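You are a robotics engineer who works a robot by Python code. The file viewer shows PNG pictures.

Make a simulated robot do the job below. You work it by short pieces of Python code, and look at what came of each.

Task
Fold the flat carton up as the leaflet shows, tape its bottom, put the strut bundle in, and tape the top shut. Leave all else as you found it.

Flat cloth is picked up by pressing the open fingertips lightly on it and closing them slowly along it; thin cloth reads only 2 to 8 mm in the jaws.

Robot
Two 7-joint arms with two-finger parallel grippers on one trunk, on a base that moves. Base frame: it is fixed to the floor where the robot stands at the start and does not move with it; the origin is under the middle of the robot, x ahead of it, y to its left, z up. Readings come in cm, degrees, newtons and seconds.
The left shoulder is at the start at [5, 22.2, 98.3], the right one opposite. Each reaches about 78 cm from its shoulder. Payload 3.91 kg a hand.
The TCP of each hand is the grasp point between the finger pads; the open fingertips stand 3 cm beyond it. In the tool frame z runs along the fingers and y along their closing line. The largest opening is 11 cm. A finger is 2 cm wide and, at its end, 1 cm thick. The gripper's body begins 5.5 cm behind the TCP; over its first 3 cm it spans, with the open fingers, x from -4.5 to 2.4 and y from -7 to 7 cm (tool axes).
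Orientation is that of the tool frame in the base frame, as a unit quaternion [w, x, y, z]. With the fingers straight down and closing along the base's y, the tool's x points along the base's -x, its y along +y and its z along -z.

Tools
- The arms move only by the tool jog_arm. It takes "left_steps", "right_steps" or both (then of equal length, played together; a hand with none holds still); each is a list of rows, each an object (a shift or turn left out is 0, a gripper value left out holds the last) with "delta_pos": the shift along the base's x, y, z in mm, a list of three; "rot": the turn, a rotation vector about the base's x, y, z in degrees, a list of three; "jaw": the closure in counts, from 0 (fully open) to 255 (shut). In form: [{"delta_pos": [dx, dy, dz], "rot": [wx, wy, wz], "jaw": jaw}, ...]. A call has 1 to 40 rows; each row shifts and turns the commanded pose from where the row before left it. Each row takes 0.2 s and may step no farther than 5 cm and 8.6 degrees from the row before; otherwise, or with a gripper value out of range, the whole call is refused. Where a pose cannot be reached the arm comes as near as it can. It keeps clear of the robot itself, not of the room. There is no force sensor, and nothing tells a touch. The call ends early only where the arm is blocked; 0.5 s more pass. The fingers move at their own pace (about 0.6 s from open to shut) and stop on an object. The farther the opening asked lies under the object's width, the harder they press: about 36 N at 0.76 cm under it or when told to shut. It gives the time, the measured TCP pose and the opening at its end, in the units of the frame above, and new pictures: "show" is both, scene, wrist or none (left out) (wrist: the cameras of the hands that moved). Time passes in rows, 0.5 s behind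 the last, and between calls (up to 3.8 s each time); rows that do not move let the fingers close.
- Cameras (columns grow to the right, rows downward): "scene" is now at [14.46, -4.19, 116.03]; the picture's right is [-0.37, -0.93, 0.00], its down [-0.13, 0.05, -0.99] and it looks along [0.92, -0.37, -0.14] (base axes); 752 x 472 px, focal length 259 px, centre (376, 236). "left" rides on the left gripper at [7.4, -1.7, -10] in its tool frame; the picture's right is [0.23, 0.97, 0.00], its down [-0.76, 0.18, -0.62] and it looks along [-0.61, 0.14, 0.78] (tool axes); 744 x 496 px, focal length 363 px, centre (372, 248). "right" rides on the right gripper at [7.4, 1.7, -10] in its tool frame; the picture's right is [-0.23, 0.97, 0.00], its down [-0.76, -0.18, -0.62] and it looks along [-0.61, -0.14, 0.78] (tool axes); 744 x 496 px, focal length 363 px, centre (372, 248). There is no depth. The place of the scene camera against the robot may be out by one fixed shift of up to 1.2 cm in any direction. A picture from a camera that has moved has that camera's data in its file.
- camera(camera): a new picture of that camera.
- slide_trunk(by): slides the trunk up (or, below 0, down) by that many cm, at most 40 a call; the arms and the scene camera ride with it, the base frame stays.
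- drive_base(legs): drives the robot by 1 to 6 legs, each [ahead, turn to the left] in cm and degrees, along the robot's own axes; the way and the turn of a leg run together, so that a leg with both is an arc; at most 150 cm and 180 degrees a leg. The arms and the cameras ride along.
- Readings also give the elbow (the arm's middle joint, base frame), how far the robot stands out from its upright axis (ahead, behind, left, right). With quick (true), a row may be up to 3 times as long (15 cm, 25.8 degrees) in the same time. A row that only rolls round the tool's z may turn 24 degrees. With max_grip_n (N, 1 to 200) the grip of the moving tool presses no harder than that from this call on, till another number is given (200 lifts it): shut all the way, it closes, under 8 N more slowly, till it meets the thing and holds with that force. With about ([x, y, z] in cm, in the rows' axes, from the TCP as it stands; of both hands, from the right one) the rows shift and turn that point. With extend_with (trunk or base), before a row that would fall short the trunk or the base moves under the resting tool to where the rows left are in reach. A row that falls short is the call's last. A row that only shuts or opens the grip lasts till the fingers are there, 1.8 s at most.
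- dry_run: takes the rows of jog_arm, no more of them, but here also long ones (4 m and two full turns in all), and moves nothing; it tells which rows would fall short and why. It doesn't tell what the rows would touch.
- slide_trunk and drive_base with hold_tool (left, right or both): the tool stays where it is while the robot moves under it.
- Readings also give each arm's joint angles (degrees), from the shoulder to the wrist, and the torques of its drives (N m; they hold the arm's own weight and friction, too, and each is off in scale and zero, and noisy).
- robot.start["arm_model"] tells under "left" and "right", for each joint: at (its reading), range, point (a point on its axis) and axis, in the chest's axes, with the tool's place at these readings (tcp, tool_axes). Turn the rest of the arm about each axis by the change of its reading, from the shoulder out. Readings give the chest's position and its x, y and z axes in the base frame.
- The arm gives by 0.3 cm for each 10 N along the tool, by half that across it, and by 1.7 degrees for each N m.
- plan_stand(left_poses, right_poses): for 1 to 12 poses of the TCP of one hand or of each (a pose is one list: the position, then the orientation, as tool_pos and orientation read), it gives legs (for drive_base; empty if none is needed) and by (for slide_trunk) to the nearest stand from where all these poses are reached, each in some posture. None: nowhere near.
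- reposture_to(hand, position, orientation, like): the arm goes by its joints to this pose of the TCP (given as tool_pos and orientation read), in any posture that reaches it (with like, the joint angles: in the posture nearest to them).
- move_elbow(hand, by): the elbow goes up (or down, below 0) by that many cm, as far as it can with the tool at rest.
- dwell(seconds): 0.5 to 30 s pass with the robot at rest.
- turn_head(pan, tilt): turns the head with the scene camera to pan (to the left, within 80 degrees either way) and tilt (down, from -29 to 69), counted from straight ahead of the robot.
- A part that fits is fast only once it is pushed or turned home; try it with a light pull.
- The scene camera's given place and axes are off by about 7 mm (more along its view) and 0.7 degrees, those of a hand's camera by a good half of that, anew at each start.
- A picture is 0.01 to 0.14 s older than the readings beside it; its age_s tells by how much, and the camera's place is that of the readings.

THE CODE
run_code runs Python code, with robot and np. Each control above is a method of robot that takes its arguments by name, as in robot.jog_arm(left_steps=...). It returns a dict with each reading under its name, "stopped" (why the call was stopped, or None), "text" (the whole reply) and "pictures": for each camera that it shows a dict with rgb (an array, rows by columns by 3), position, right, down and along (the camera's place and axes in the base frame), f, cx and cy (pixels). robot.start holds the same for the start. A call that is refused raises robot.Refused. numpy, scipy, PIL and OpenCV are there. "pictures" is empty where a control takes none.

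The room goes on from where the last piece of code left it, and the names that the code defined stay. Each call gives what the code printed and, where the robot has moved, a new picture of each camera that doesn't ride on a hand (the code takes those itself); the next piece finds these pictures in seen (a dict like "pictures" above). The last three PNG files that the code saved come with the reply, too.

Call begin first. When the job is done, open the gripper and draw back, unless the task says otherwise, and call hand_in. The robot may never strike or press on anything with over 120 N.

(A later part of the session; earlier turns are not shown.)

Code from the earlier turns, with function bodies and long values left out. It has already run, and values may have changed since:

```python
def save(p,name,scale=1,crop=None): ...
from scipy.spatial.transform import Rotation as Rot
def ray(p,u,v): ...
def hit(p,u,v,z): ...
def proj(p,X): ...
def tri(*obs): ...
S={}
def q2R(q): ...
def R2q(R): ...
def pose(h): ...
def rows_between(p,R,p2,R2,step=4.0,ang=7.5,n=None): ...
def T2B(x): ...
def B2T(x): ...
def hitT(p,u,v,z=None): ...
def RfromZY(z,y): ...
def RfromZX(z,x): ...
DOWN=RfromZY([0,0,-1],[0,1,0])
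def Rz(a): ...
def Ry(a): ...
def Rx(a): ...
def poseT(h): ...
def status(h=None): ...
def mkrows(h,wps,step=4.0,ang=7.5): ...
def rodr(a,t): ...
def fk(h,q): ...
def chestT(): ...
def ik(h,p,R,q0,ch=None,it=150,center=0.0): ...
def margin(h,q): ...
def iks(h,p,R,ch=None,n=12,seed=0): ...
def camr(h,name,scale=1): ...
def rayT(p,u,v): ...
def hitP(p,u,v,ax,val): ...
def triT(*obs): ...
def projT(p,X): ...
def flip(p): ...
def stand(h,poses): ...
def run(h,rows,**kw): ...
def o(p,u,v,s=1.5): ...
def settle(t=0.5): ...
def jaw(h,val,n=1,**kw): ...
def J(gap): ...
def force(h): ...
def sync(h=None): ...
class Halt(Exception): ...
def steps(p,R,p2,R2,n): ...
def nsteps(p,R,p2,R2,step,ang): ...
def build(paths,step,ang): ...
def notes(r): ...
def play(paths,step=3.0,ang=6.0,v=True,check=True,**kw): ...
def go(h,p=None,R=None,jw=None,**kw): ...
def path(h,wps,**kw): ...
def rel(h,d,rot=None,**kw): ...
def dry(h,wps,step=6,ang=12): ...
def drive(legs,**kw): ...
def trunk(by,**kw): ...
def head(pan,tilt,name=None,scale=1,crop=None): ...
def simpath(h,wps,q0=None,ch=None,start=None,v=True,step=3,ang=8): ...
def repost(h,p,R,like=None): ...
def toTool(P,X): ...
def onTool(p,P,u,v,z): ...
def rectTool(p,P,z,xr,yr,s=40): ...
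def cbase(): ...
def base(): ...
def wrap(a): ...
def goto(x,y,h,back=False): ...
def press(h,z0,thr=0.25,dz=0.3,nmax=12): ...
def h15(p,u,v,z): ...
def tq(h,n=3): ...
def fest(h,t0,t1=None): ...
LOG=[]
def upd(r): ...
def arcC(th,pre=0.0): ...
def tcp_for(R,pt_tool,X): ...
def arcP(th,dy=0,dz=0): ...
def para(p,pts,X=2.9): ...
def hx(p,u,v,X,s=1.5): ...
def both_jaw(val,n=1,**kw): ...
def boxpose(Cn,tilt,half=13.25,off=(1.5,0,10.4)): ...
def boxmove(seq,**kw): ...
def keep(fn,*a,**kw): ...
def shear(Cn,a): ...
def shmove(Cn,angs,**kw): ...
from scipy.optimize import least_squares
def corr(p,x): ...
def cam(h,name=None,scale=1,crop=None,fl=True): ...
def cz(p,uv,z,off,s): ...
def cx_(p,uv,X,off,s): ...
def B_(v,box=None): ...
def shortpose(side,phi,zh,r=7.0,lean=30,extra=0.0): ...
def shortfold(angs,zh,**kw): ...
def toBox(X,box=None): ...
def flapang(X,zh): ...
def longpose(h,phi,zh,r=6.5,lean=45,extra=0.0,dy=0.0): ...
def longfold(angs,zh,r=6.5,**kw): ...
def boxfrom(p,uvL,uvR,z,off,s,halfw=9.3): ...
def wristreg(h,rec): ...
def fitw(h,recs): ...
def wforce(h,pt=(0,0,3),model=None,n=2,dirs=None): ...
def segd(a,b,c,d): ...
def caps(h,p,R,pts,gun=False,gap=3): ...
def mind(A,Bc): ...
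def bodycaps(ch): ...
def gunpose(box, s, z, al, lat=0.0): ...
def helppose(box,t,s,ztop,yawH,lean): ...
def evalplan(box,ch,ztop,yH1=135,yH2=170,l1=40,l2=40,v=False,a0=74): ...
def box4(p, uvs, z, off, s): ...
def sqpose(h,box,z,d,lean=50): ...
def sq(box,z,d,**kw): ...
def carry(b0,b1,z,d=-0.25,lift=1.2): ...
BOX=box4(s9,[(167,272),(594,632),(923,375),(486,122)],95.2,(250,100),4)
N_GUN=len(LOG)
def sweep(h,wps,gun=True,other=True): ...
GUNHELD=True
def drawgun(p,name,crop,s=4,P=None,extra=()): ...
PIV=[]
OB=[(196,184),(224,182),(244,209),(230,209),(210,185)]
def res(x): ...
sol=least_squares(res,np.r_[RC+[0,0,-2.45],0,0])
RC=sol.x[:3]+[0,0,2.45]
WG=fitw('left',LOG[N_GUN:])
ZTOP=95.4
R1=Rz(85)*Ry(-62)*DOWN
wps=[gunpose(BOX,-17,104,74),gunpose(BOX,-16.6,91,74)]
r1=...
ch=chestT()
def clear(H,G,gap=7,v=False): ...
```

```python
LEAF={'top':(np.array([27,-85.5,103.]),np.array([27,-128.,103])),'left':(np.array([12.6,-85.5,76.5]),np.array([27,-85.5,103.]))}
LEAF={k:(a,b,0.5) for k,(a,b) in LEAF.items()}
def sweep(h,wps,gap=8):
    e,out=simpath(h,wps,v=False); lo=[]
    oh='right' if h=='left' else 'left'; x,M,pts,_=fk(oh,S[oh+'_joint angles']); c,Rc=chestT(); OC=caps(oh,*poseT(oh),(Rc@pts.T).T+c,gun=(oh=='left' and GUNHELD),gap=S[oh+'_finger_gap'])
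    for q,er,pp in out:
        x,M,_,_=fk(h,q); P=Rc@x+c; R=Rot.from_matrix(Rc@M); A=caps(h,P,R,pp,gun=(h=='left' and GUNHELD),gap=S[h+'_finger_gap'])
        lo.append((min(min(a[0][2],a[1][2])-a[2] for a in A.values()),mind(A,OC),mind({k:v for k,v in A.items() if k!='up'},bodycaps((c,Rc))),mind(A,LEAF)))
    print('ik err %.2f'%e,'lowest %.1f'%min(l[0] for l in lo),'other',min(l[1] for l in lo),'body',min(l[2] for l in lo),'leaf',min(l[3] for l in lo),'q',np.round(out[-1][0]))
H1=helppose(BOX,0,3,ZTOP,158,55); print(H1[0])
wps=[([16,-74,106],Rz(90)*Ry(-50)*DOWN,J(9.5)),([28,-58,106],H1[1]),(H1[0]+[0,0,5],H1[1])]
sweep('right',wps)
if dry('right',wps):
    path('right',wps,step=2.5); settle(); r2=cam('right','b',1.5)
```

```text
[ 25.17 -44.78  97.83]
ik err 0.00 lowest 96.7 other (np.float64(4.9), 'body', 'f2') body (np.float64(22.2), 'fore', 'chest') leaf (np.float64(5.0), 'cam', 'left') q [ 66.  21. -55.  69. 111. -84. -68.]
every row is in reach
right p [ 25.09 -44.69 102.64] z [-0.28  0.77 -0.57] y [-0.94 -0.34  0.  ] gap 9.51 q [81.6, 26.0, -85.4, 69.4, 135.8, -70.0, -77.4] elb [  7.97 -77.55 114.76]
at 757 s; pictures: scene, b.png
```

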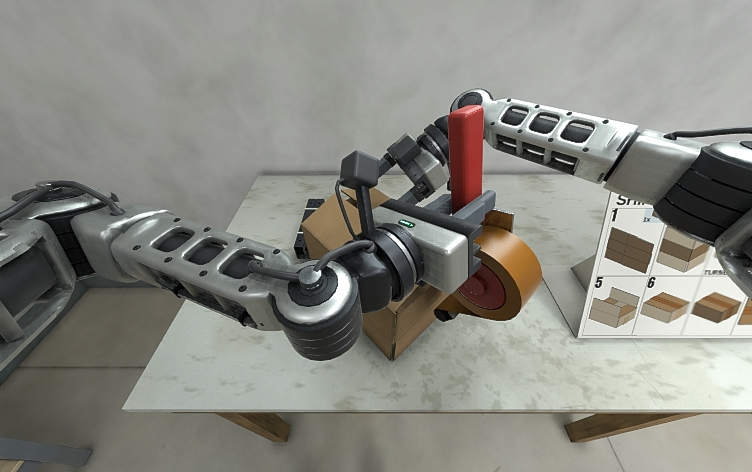

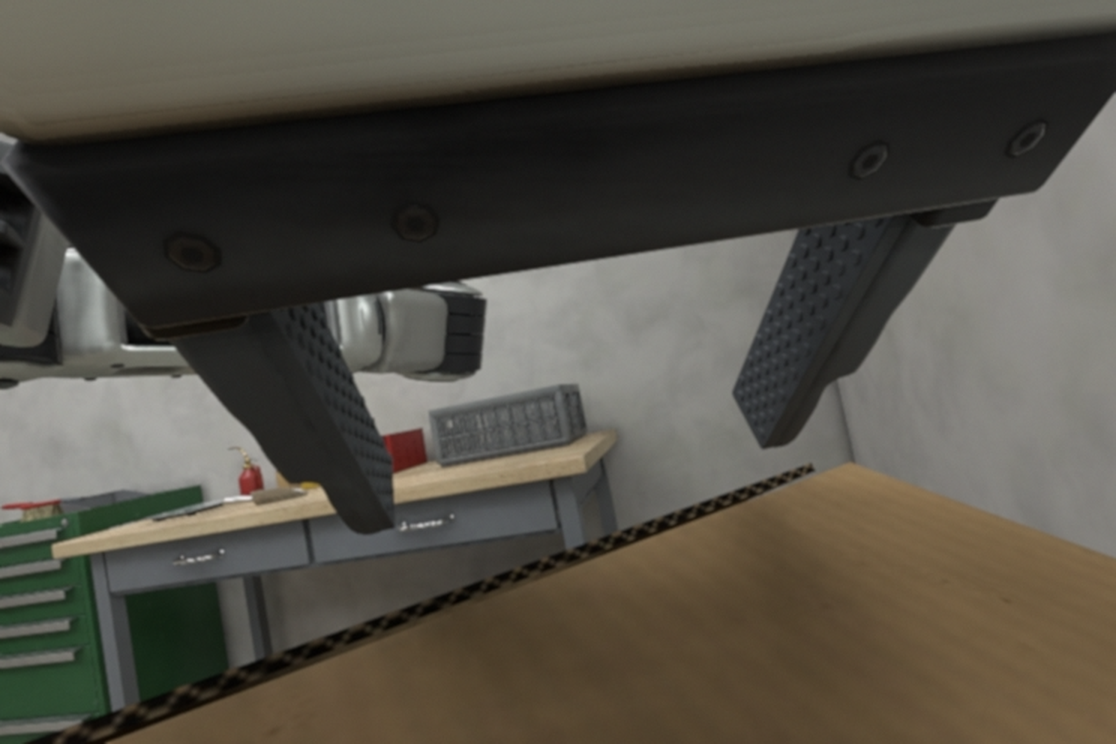

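```python
go('right',H1[0]+[0,0,1.0],step=0.6); settle(); T0={'right':tq('right',2)}
tb=Rz(BOX['yaw']).apply([1,0,0]); sb=Rz(BOX['yaw']).apply([0,1,0]); ZV=np.array([0,0,1.])
def fbox(f): return np.round([f@tb,f@sb,f[2]],1)
for dz in (0.5,0.2,0,-0.2,-0.4,-0.6,-0.8):
    go('right',H1[0]+[0,0,dz],v=False,check=False); settle(); f=fest('right',T0['right']); print(dz,poseT('right')[0]-H1[0],fbox(f))
    if f[2]>9: break
r2=cam('right','b',1.5)
s10=cam('scene','a',3,(250,120,560,400))
```

```text
right p [ 25.14 -44.83  98.69] z [-0.28  0.77 -0.57] y [-0.94 -0.34  0.  ] gap 9.52 q [77.0, 25.3, -84.9, 67.3, 134.2, -69.0, -81.3] elb [  7.75 -77.07 112.49]
0.5 [-0.04 -0.01  0.57] [ 0.3 -0.1  0.5]
0.2 [ 0.23 -0.13  0.22] [ 0.4 -0.1  1.1]
0 [-0.06 -0.1   0.09] [0.1 0.3 1.3]
-0.2 [-0.04  0.07  0.11] [ 0.3 -0.1  3.2]
-0.4 [0.01 0.1  0.1 ] [ 0.3 -0.2  5.7]
-0.6 [-0.12 -0.01 -0.11] [0.6 0.1 8.6]
-0.8 [-0.08 -0.02 -0.12] [ 0.1 -0.2 11.6]
at 767 s; pictures: scene, b.png, a.png
```

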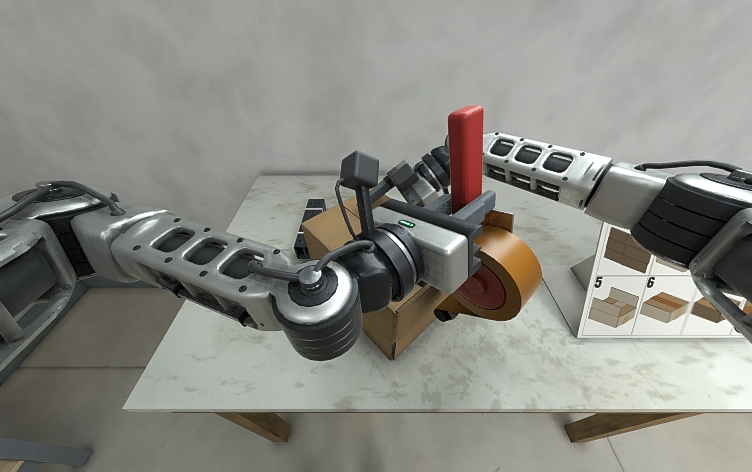

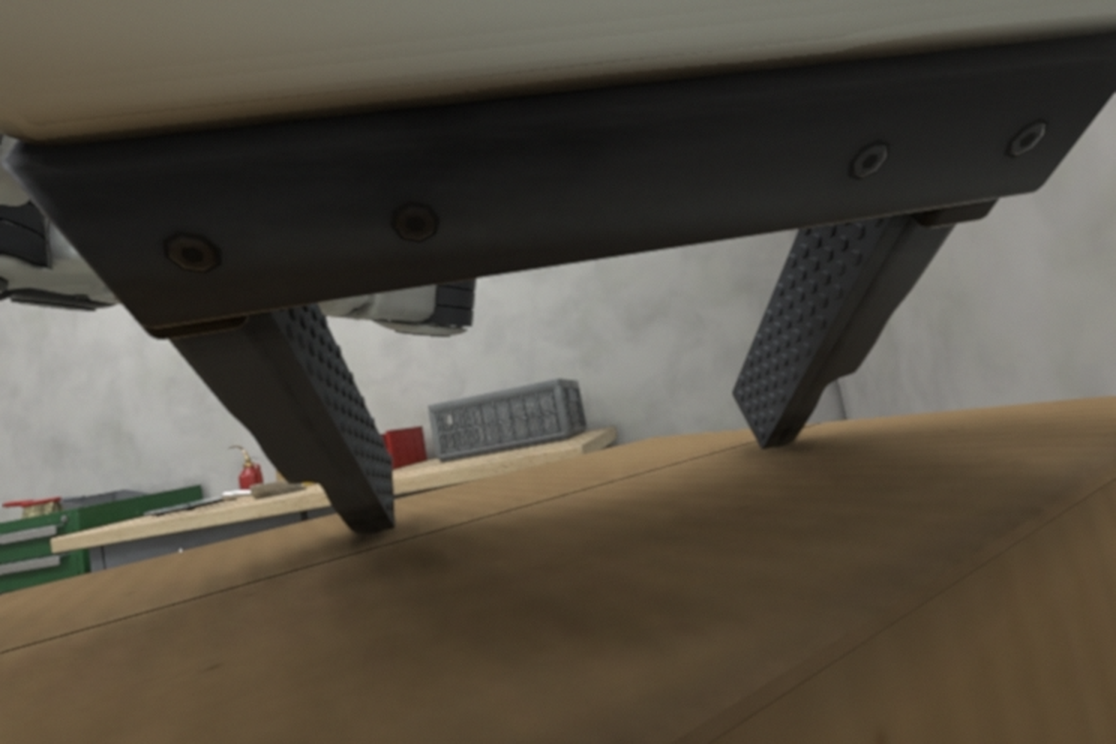

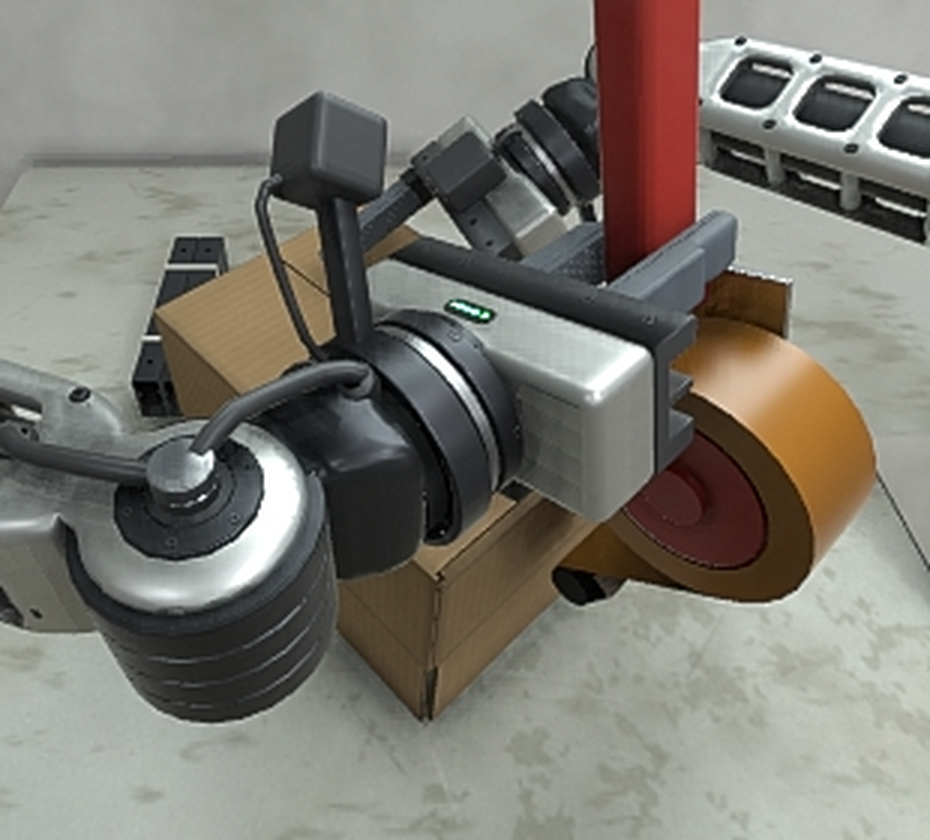

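```python
WB=np.zeros(3)
def gforce(n=2):
    d,Jv=wforce('left',pt=RC,model=WG,n=n); d=d-WB
    Dm=np.array([sb,ZV]).T; f=np.linalg.lstsq(Jv@Dm,-d,rcond=None)[0]
    return f
def roller():
    P=poseT('left'); return toBox(P[0]+P[1].apply(RC))
def gstep(s,z,al,lat=0.0,step=0.4,ang=1.5,n=2,pr=True):
    go('left',*gunpose(BOX,s,z,al,lat),step=step,ang=ang,v=False); f=gforce(n); r=roller()
    if pr: print('cmd s%.2f z%.2f a%d'%(s,z,al),'roller',r,'Fs,Fz',np.round(f,1),'gap',S['left_finger_gap'],'helper',fbox(fest('right',T0['right'])))
    return f
gstep(-16.0,90.4,80)
WB=wforce('left',pt=RC,model=WG,n=3)[0]; print(WB)
s=-15.4
while s<-13.2:
    f=gstep(s,90.4,80)
    if f[0]<-3.5: break
    s+=0.2
S0=s
s10=cam('scene','a',5,(370,240,550,380))
```

```text
cmd s-16.00 z90.40 a80 roller [  0.11 -15.83  90.68] Fs,Fz [-0.   0.2] gap 2.16 helper [ 0.2  0.2 11.2]
[ 0.03 -0.03 -0.04]
cmd s-15.40 z90.40 a80 roller [ -0.03 -15.27  90.71] Fs,Fz [ 0.1 -0.1] gap 2.16 helper [ 0.1  0.1 11.3]
cmd s-15.20 z90.40 a80 roller [  0.06 -15.07  90.68] Fs,Fz [ 0.1 -0.1] gap 2.16 helper [ 0.3  0.2 11.3]
cmd s-15.00 z90.40 a80 roller [  0.05 -14.81  90.63] Fs,Fz [ 0.  -0.4] gap 2.16 helper [ 0.4  0.1 11.4]
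cmd s-14.80 z90.40 a80 roller [  0.02 -14.67  90.64] Fs,Fz [ 0.  -0.3] gap 2.16 helper [ 0.2  0.1 11.4]
cmd s-14.60 z90.40 a80 roller [ -0.   -14.44  90.7 ] Fs,Fz [-0.4 -0.4] gap 2.16 helper [ 0.3  0.2 11.3]
cmd s-14.40 z90.40 a80 roller [ -0.11 -14.43  90.76] Fs,Fz [-1.5 -0.1] gap 2.16 helper [ 0.4  0.5 11.2]
cmd s-14.20 z90.40 a80 roller [  0.02 -14.51  90.58] Fs,Fz [-2.4 -0.2] gap 2.16 helper [ 0.1  0.7 11. ]
cmd s-14.00 z90.40 a80 roller [ -0.1  -14.3   90.71] Fs,Fz [-3.3 -0. ] gap 2.16 helper [ 0.3  0.7 11. ]
cmd s-13.80 z90.40 a80 roller [ -0.06 -14.34  90.61] Fs,Fz [-4.2 -0.2] gap 2.16 helper [ 0.6  0.5 11.2]
at 786 s; pictures: scene, a.png
```

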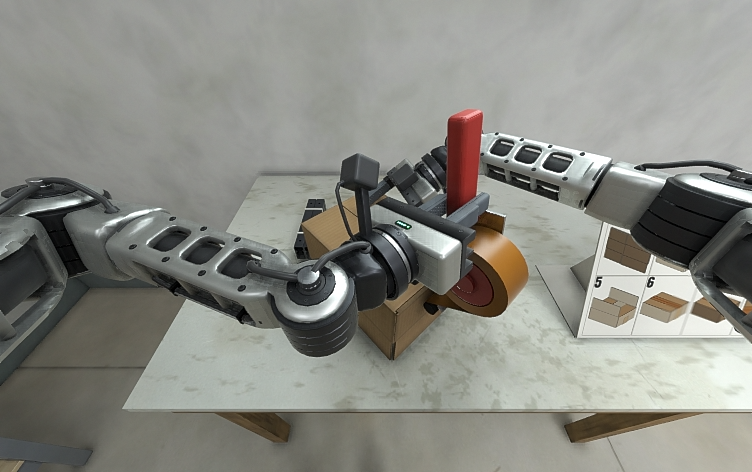

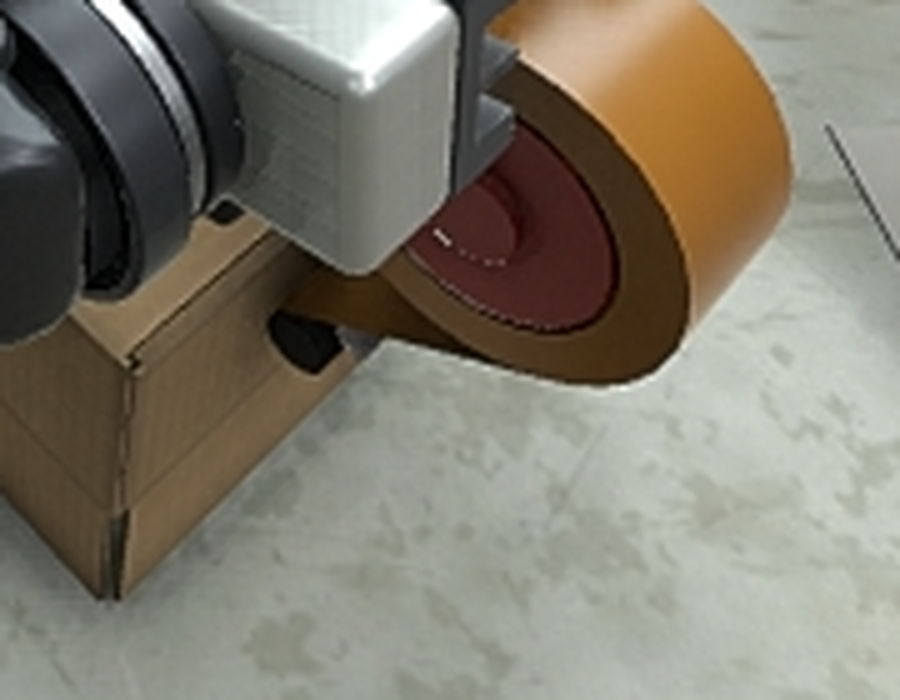

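```python
gstep(-13.65,90.4,80)
for z in (90.8,91.2,91.7,92.4):
    f=gstep(-13.65,z,80,step=0.3)
    if abs(f[1])>14: break
s10=cam('scene','a',6,(370,260,520,380))
```

```text
cmd s-13.65 z90.40 a80 roller [ -0.07 -14.23  90.69] Fs,Fz [-4.7  0. ] gap 2.16 helper [ 0.2  0.7 11. ]
cmd s-13.65 z90.80 a80 roller [ -0.24 -14.3   91.03] Fs,Fz [-4.6 -1. ] gap 2.16 helper [ 0.4  0.6 11.2]
cmd s-13.65 z91.20 a80 roller [ -0.1  -14.26  91.43] Fs,Fz [-4.6 -0.6] gap 2.16 helper [ 0.3  0.6 11. ]
cmd s-13.65 z91.70 a80 roller [ -0.15 -14.21  91.99] Fs,Fz [-4.6 -0.6] gap 2.16 helper [ 0.4  0.5 11.1]
cmd s-13.65 z92.40 a80 roller [ -0.19 -14.2   92.67] Fs,Fz [-4.5 -1. ] gap 2.16 helper [ 0.3  0.6 11.1]
at 794 s; pictures: scene, a.png
```

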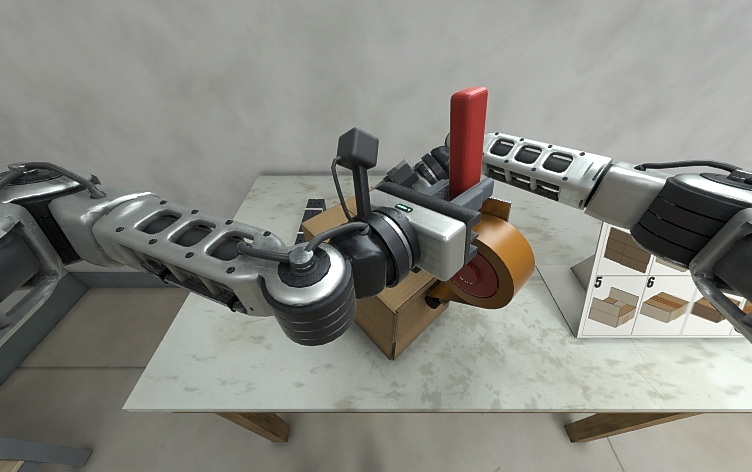

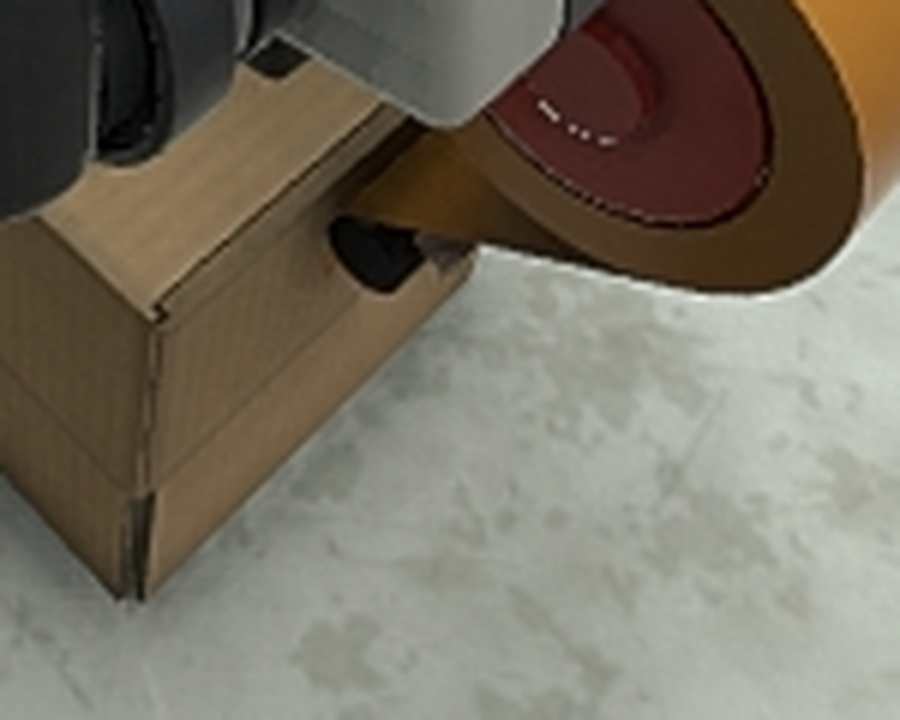

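```python
for z in (93.2,94.0,94.6):
    f=gstep(-13.65,z,80,step=0.3)
s10=cam('scene','a',6,(370,250,520,370))
```

```text
cmd s-13.65 z93.20 a80 roller [ -0.13 -14.29  93.51] Fs,Fz [-4.4 -0.8] gap 2.16 helper [ 0.4  0.5 11. ]
cmd s-13.65 z94.00 a80 roller [ -0.02 -14.3   94.24] Fs,Fz [-4.7 -1. ] gap 2.16 helper [ 0.5  0.5 11. ]
cmd s-13.65 z94.60 a80 roller [ -0.02 -14.11  94.8 ] Fs,Fz [-4.5 -0.2] gap 2.16 helper [ 0.3  0.5 11. ]
at 800 s; pictures: scene, a.png
```

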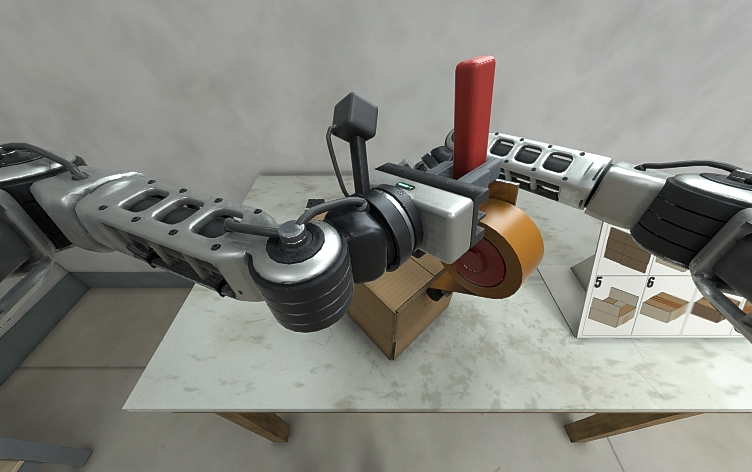

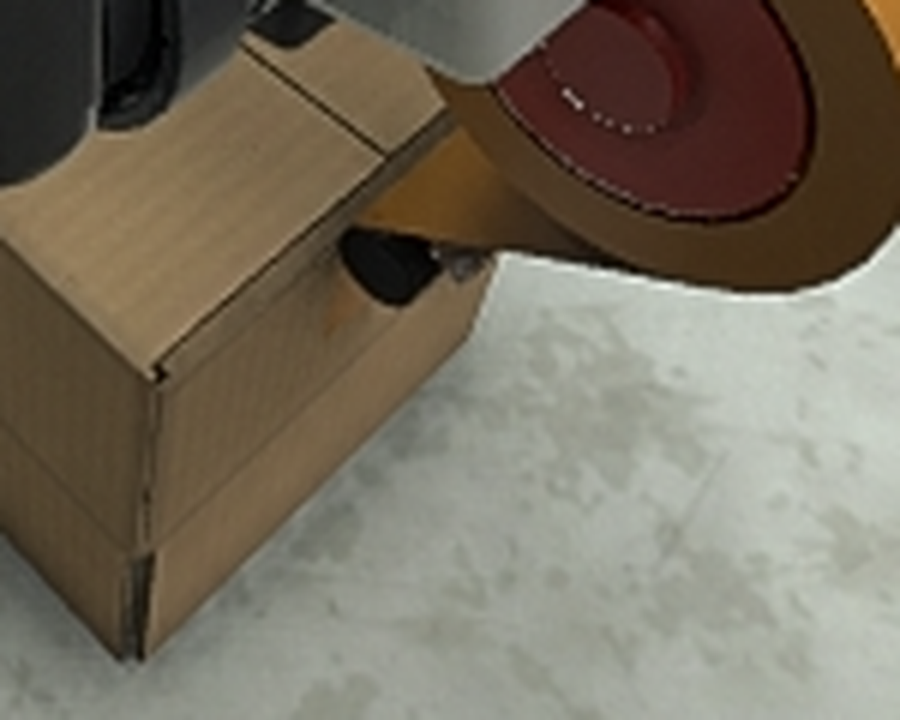

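```python
for s,z in ((-13.65,95.0),(-13.6,95.4),(-13.4,95.75),(-13.1,96.0),(-12.7,96.15),(-12.2,96.2),(-11.5,96.2)):
    f=gstep(s,z,80,step=0.3)
    if np.linalg.norm(f)>14: break
s10=cam('scene','a',6,(350,240,500,360))
```

```text
cmd s-13.65 z95.00 a80 roller [ -0.04 -14.1   95.33] Fs,Fz [-3.6  1.4] gap 2.16 helper [ 0.3  0.4 11.1]
cmd s-13.60 z95.40 a80 roller [ -0.18 -13.6   95.79] Fs,Fz [-1.   2.8] gap 2.16 helper [ 0.4  0.2 11.2]
cmd s-13.40 z95.75 a80 roller [ -0.16 -13.38  95.99] Fs,Fz [-0.9  0.2] gap 2.16 helper [ 0.3 -0.1 11.2]
cmd s-13.10 z96.00 a80 roller [ -0.01 -13.1   96.16] Fs,Fz [-0.8  1.5] gap 2.16 helper [ 0.4  0.  11.3]
cmd s-12.70 z96.15 a80 roller [ -0.13 -12.72  96.37] Fs,Fz [-0.6  2.6] gap 2.16 helper [ 0.4  0.1 11.3]
cmd s-12.20 z96.20 a80 roller [ -0.09 -12.07  96.46] Fs,Fz [-0.1  1.5] gap 2.16 helper [ 0.3 -0.1 11.2]
cmd s-11.50 z96.20 a80 roller [ -0.2  -11.38  96.37] Fs,Fz [0.  4.7] gap 2.16 helper [ 0.4  0.2 11.1]
at 813 s; pictures: scene, a.png
```

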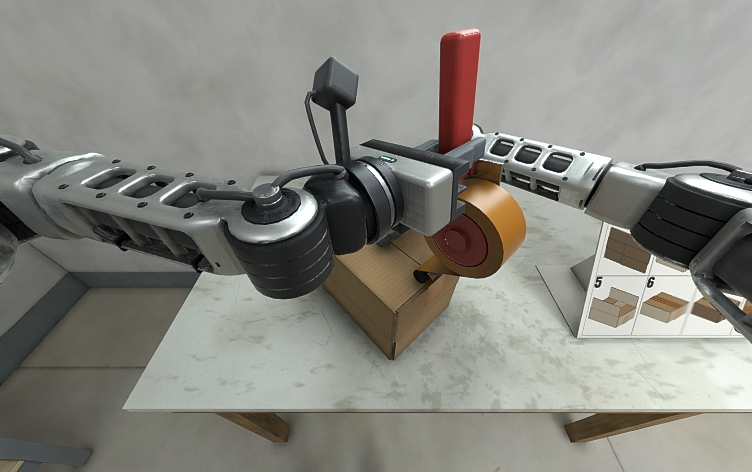

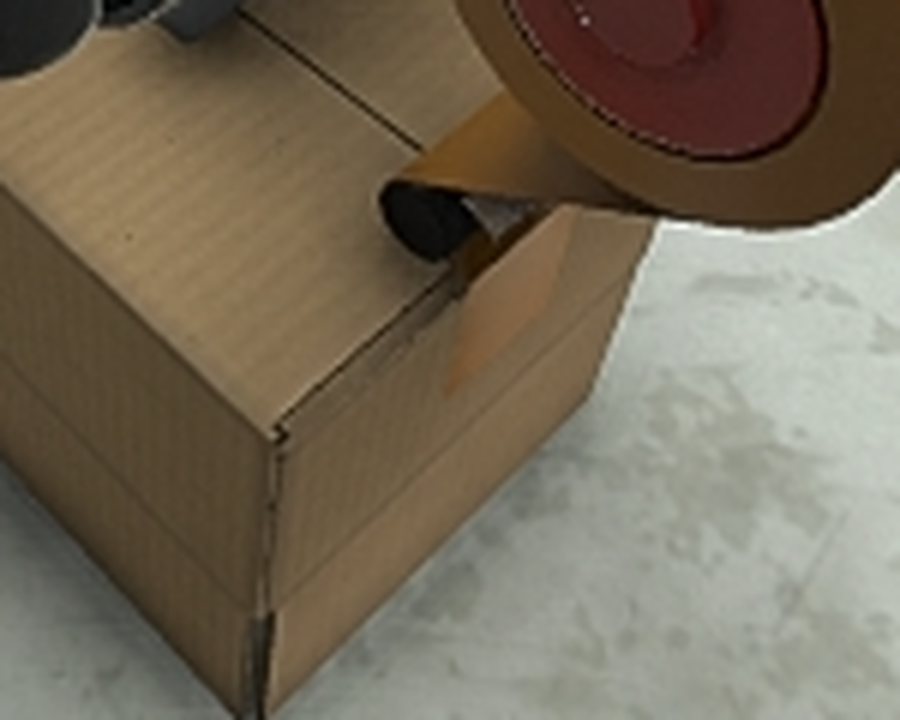

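```python
zc=96.1
def rolltop(ss,al,target=6.0,gain=0.025):
    global zc
    for s,a in zip(ss,np.broadcast_to(al,len(ss))):
        f=gstep(s,zc,a,step=0.35,n=1); zc+=float(np.clip((f[1]-target)*gain,-0.15,0.15))
        if np.linalg.norm(f)>20: print('high force'); break
rolltop(np.arange(-11,-5.9,1.0),80)
s10=cam('scene','a',5,(320,200,500,360)); r3=cam('right','b',1.5)
```

```text
cmd s-11.00 z96.10 a80 roller [ -0.14 -11.05  96.4 ] Fs,Fz [-0.9  7.2] gap 2.16 helper [ 0.3  0.6 10.9]
cmd s-10.00 z96.13 a80 roller [ -0.11 -10.05  96.52] Fs,Fz [-1.   7.3] gap 2.16 helper [ 0.3  0.3 10.9]
cmd s-9.00 z96.16 a80 roller [-0.07 -8.9  96.42] Fs,Fz [-0.9  7.3] gap 2.16 helper [ 0.2  0.5 10.8]
cmd s-8.00 z96.19 a80 roller [-0.18 -7.89 96.39] Fs,Fz [-0.8  7.1] gap 2.16 helper [ 0.4  0.4 11. ]
cmd s-7.00 z96.22 a80 roller [-0.02 -7.05 96.43] Fs,Fz [-0.9  7.2] gap 2.16 helper [ 0.3  0.2 11. ]
cmd s-6.00 z96.25 a80 roller [-0.08 -5.87 96.39] Fs,Fz [-0.3  4.9] gap 2.16 helper [-0.   0.1 11. ]
at 821 s; pictures: scene, a.png, b.png
```

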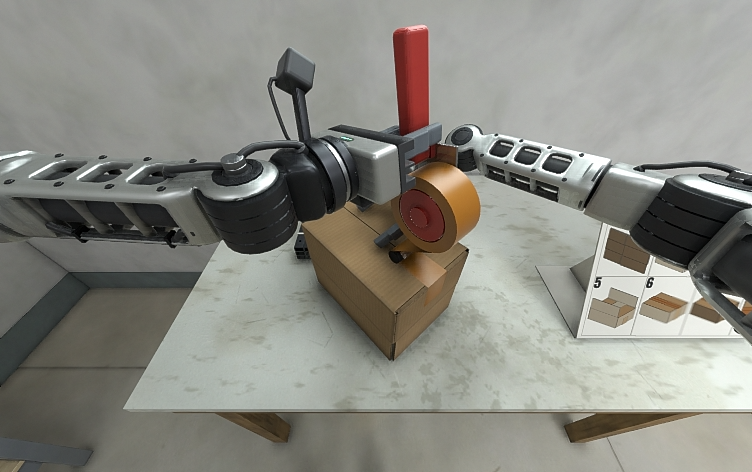

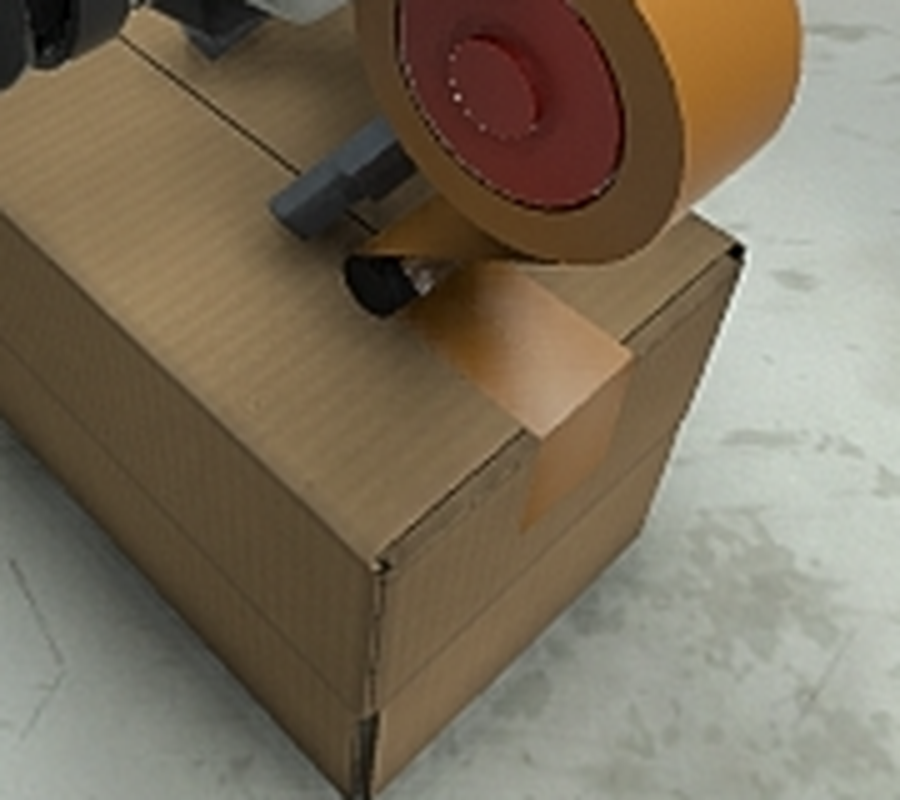

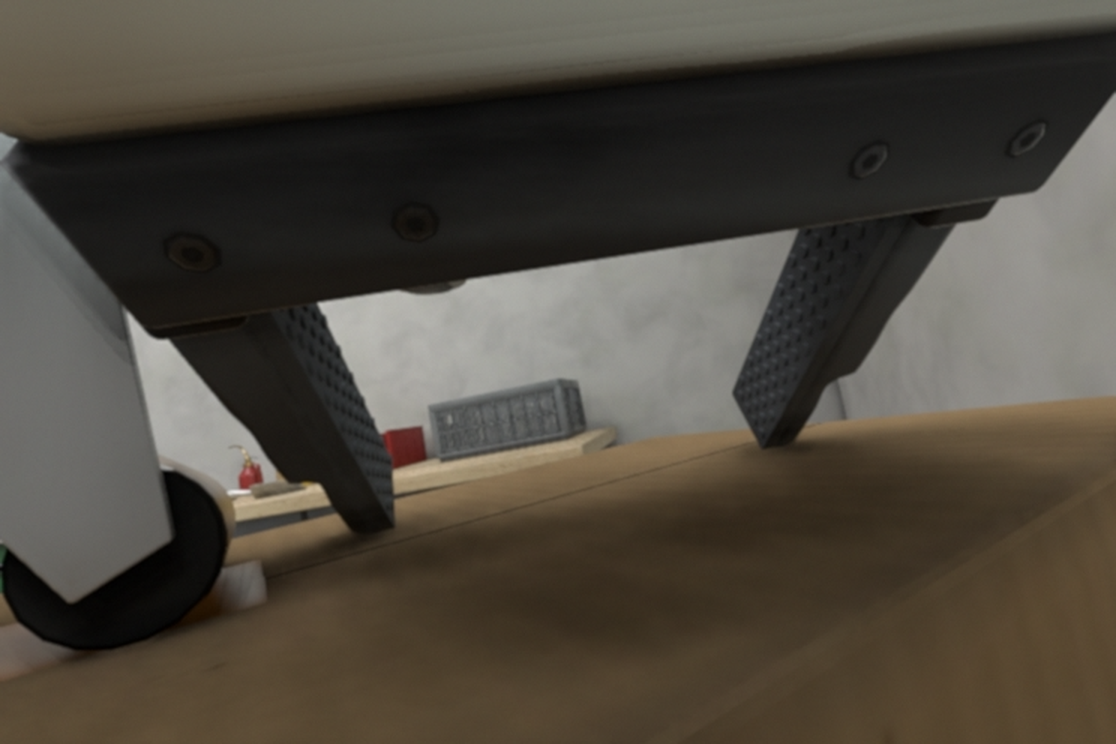

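```python
H2=helppose(BOX,6.0,0,ZTOP,175,50)
wps=[(H1[0]+[0,0,1.5],H1[1]),(H1[0]+[0,0,1.5]+4*tb+1.5*sb,H1[1]),(H2[0]+[0,0,1.5],H2[1])]
sweep('right',wps); print(clear(H2,[(-6,96.5,80),(-3,96.5,65),(0,96.5,50),(6,96.5,45),(13,96.5,35),(14.5,90.5,30),(14.5,90.5,55)],gap=9.5))
if dry('right',wps):
    path('right',wps,step=0.8,ang=2.5); settle(); T0['right']=tq('right',2); print(gforce())
    for dz in (0.5,0.1,-0.2,-0.4,-0.6,-0.8):
        go('right',H2[0]+[0,0,dz],v=False,check=False); settle(); f=fest('right',T0['right']); print(dz,poseT('right')[0]-H2[0],fbox(f))
        if f[2]>8: break
    print(gforce())
    s10=cam('scene','a',5,(290,170,500,370)); r3=cam('right','b',1.5)
```

```text
ik err 0.00 lowest 96.2 other (np.float64(1.1), 'body', 'roll5') body (np.float64(21.3), 'fore', 'chest') leaf (np.float64(15.0), 'fore', 'left') q [  74.   15.  -65.   42.  114. -102.  -97.]
(np.float64(0.0), array([  74.,   15.,  -67.,   42.,  115., -100.,  -98.]), array([  9., -72., 111.]), [(np.float64(1.8), 'roller', 'f1'), (np.float64(2.6), 'nose', 'f1'), (np.float64(4.7), 'roller', 'f2'), (np.float64(2.8), 'roller', 'f2'), (np.float64(7.0), 'roller', 'f2'), (np.float64(9.4), 'nose', 'f2'), (np.float64(7.3), 'roll3', 'f2')])
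every row is in reach
right p [ 27.18 -50.98  99.34] z [-0.46  0.61 -0.64] y [-0.8 -0.6  0. ] gap 9.51 q [82.9, 17.6, -88.9, 43.7, 135.4, -94.6, -101.1] elb [  9.64 -73.42 114.5 ]
[-0.37  6.42]
0.5 [-0.13  0.02  0.35] [-0.2  0.2 -0.2]
0.1 [-0.01 -0.11  0.11] [0.4 0.2 2.5]
-0.2 [-0.04 -0.05  0.11] [ 0.6 -0.3  6.3]
-0.4 [-0.02 -0.02  0.09] [ 0.8 -1.2  9.6]
[-0.17  6.34]
at 832 s; pictures: scene, a.png, b.png
```

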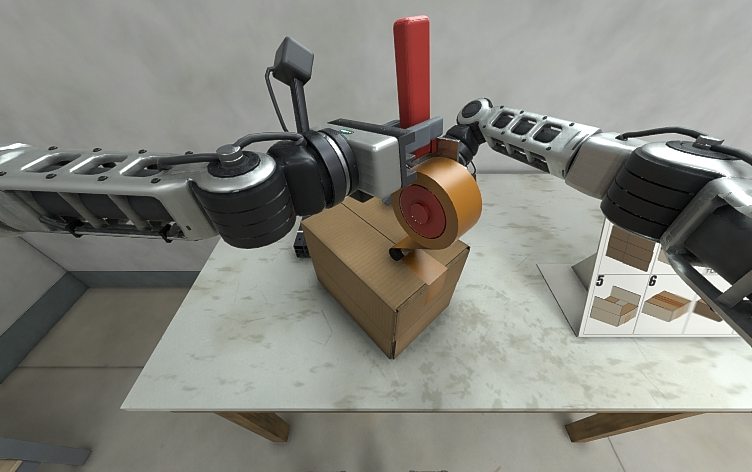

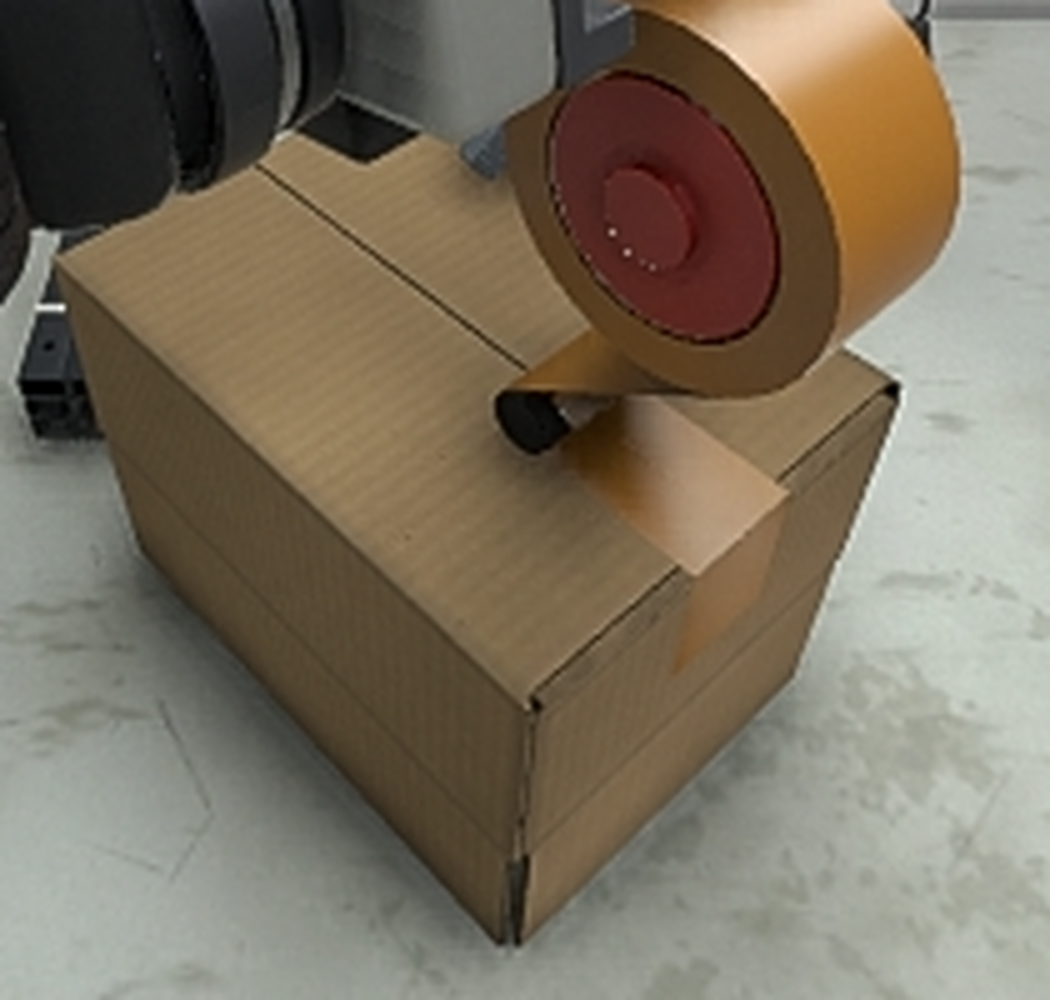

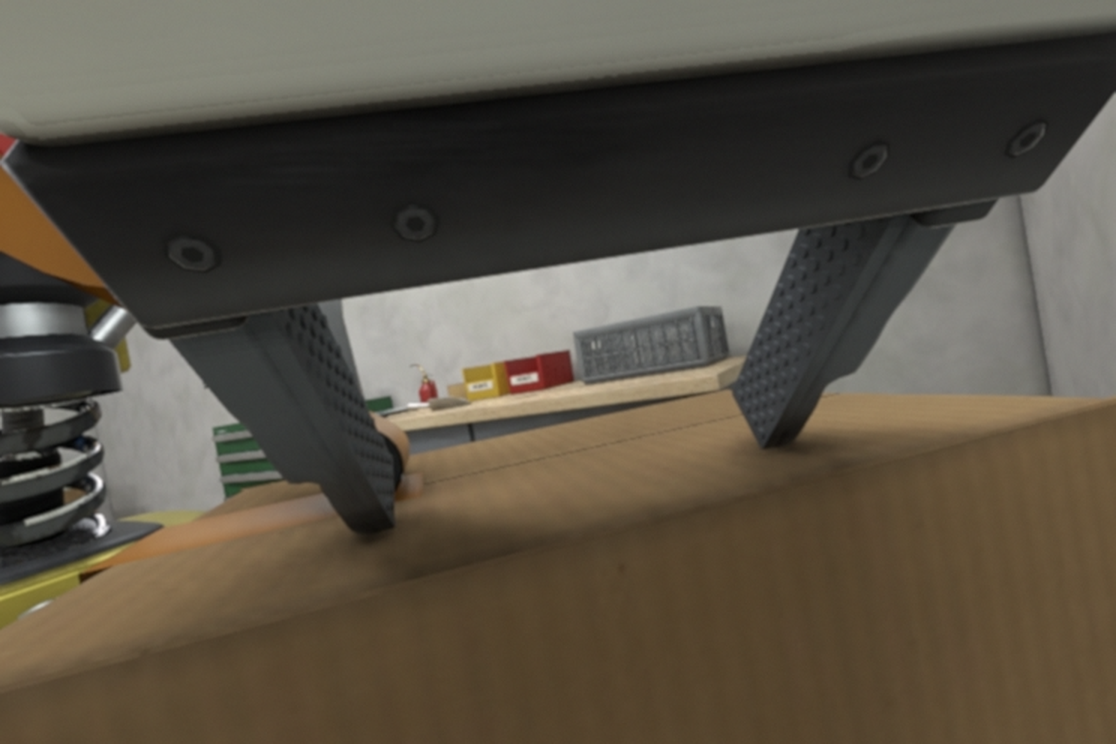

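```python
status()
print(zc, BOX, ZTOP)
```

```text
left p [ 17.5  -48.08 116.31] z [ 0.67 -0.74 -0.  ] y [-0.73 -0.66  0.18] gap 2.16 q [86.3, 37.9, -90.4, 132.6, -3.9, -46.7, -79.7] elb [  5.6   -4.85 116.44]
right p [ 27.28 -50.84  98.08] z [-0.46  0.62 -0.63] y [-0.8 -0.6 -0. ] gap 9.51 q [81.2, 16.9, -88.4, 42.0, 134.7, -94.4, -102.7] elb [  9.55 -73.08 113.56]
96.22464935013589 {'c': array([ 22.29, -44.99]), 'yaw': np.float64(-48.23356251952653)} 95.4
at 832 s; pictures: none, as the robot has not moved
```

```python
p=cam('scene','s.png',2)
p=cam('left','l.png',1)
p=cam('right','r.png',1)
```

```text
at 832 s; pictures: s.png.png, l.png.png, r.png.png
```

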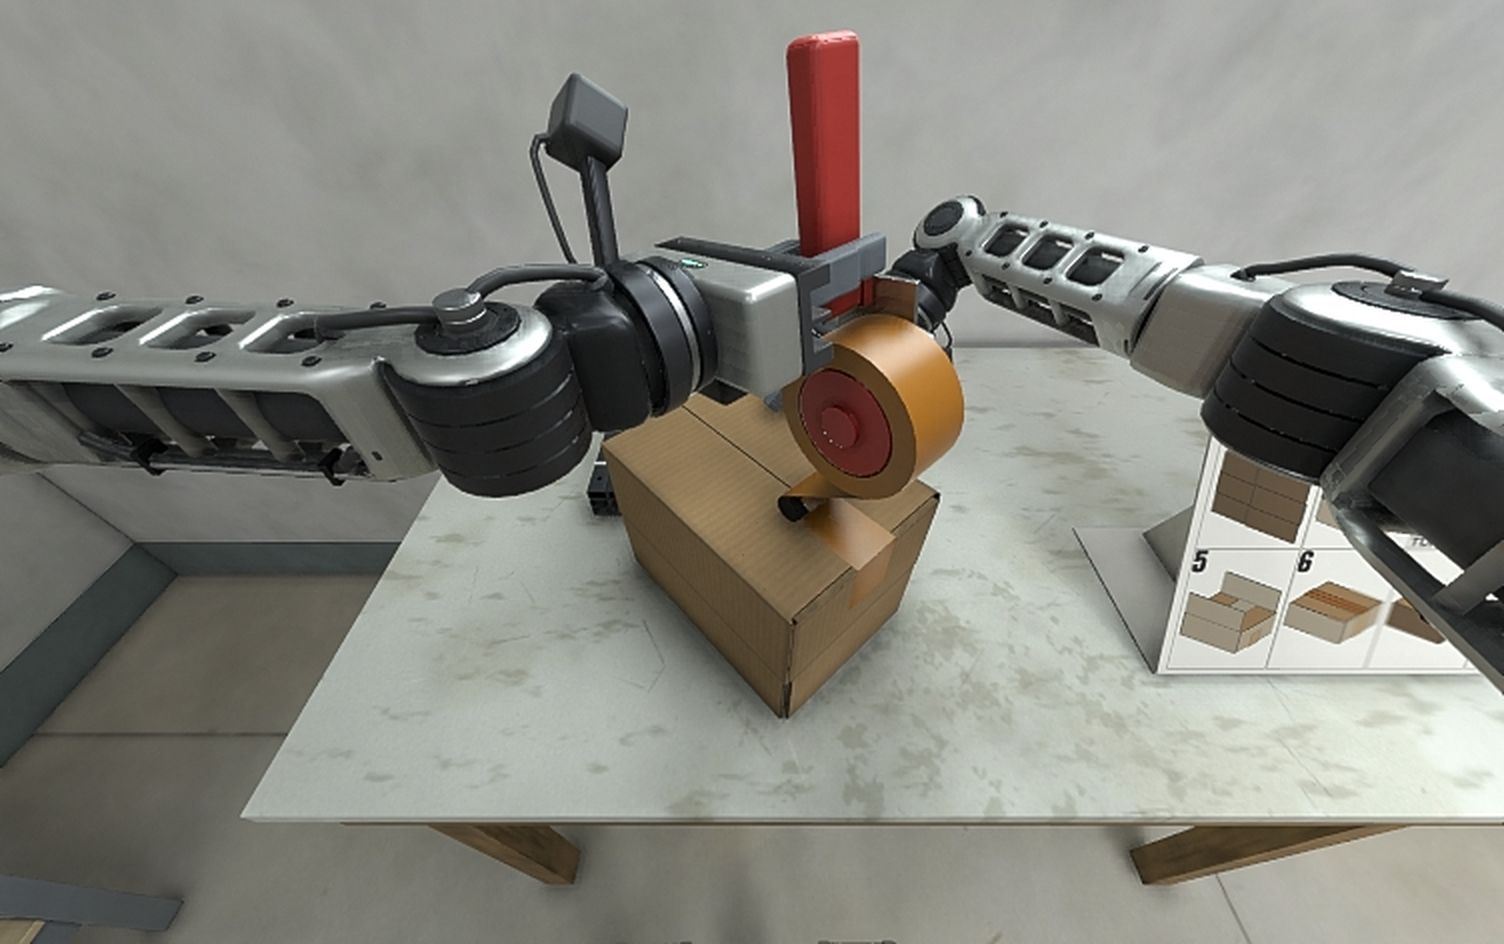

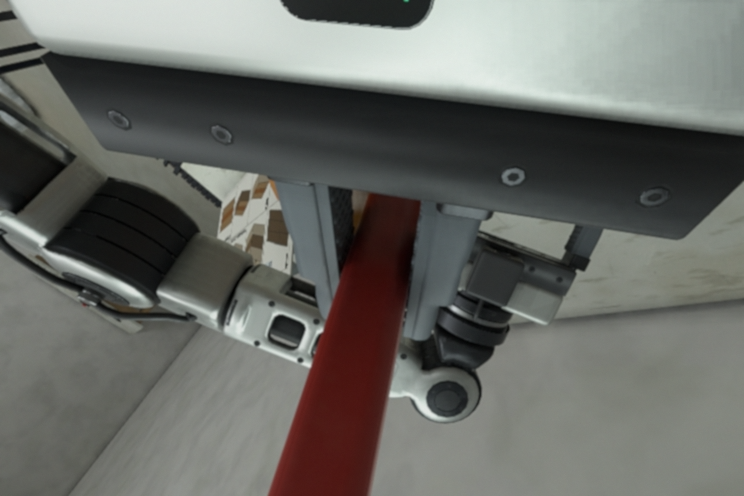

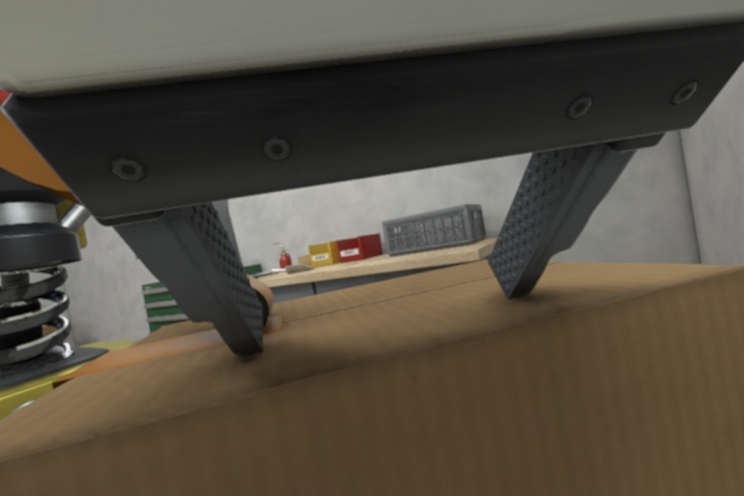

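```python
G=[(-6,96.2,80),(-3,96.2,72),(0,96.2,65),(4,96.2,57),(8,96.2,48),(12.5,96.2,38),(14.0,95,33),(14,90.4,30),(14,90.4,45),(14,90.4,58)]
e,out=simpath('left',[gunpose(BOX,*g) for g in G])
sweep('left',[gunpose(BOX,*g) for g in G])
print(S.keys())
```

```text
[ 17.44 -48.43 116.02] err 0.00 [ 82.  37. -87. 133.  -3. -47. -84.] elb [  5.  -5. 115.]
[ 21.73 -44.59 115.81] err 0.00 [ 77.  44. -81. 127.   1. -34. -82.] elb [  3.  -2. 113.]
[ 25.74 -41.01 115.32] err 0.00 [ 75.  49. -78. 120.   5. -22. -80.] elb [  1.  -1. 113.]
[ 30.67 -36.61 114.41] err 0.00 [ 75.  52. -79. 108.  10.  -8. -76.] elb [  0.   0. 113.]
[ 35.7  -32.11 112.96] err 0.00 [ 78.  51. -83.  94.  11.   6. -67.] elb [  1.   0. 114.]
[ 41.11 -27.29 110.86] err 0.00 [ 77.  47. -83.  74.   4.  21. -51.] elb [  2.  -2. 113.]
[ 43.14 -25.47 108.45] err 0.00 [ 73.  43. -78.  64.  -2.  28. -44.] elb [  3.  -3. 111.]
[ 43.65 -25.01 103.06] err 0.00 [ 64.  38. -71.  56.  -5.  33. -46.] elb [  3.  -5. 108.]
[ 40.82 -27.54 106.58] err 0.00 [ 63.  44. -68.  73. -13.  23. -52.] elb [  1.  -3. 108.]
[ 37.89 -30.16 108.74] err 0.00 [ 63.  47. -67.  85. -21.  14. -55.] elb [  0.  -1. 109.]
ik err 0.00 lowest 88.5 other (np.float64(1.8), 'roller', 'f1') body (np.float64(11.4), 'fore', 'chest') leaf (np.float64(31.8), 'roll3', 'left') q [ 63.  47. -67.  85. -21.  14. -55.]
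dict_keys(['stopped', 'time_s', 'left_tool_pos', 'left_orientation', 'left_finger_gap', 'left_joint angles', 'left_joint torques', 'left_elbow', 'right_tool_pos', 'right_orientation', 'right_finger_gap', 'right_joint angles', 'right_joint torques', 'right_elbow', 'trunk travel left (down, up)', 'robot x, y, heading', 'stands out', 'chest position', 'chest axes', 'head pan, tilt', "left joints allow a turn about the tool's z of", "right joints allow a turn about the tool's z of", 'right hand out of reach, approached as far as the arm can', 'stopped in leg 2', 'stopped in leg 1'])
at 832 s; pictures: none, as the robot has not moved
```

```python
ss=np.arange(-4.5,4.1,1.5); al=np.interp(ss,[-6,-3,0,4,8,12.5],[80,72,65,57,48,38])
rolltop(ss,al,gain=0.012)
status('left')
p=cam('scene','s',3,(250,100,520,380))
```

```text
cmd s-4.50 z96.22 a76 roller [-0.   -4.29 96.47] Fs,Fz [-0.7  5.5] gap 2.16 helper [ 0.3 -0.9  9. ]
cmd s-3.00 z96.22 a72 roller [-0.19 -2.84 96.41] Fs,Fz [-0.8  6.4] gap 2.16 helper [ 0.4 -0.8  9. ]
cmd s-1.50 z96.22 a68 roller [-0.24 -1.63 96.56] Fs,Fz [-0.5  6.1] gap 2.16 helper [ 0.2 -0.8  9. ]
cmd s0.00 z96.22 a65 roller [-0.14 -0.25 96.48] Fs,Fz [-1.   4.9] gap 2.16 helper [ 0.2 -1.   9. ]
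cmd s1.50 z96.21 a62 roller [-0.24  1.51 96.45] Fs,Fz [-0.2  3.2] gap 2.16 helper [ 0.4 -1.1  9.2]
cmd s3.00 z96.18 a59 roller [-0.18  2.91 96.38] Fs,Fz [-1.3  4.9] gap 2.16 helper [ 0.4 -0.8  9. ]
left p [ 29.49 -37.48 114.74] z [ 0.66 -0.75 -0.  ] y [-0.63 -0.56  0.53] gap 2.16 q [78.5, 52.0, -82.3, 111.3, 0.3, -10.5, -65.5] elb [  0.1    0.59 114.34]
at 847 s; pictures: scene, s.png
```

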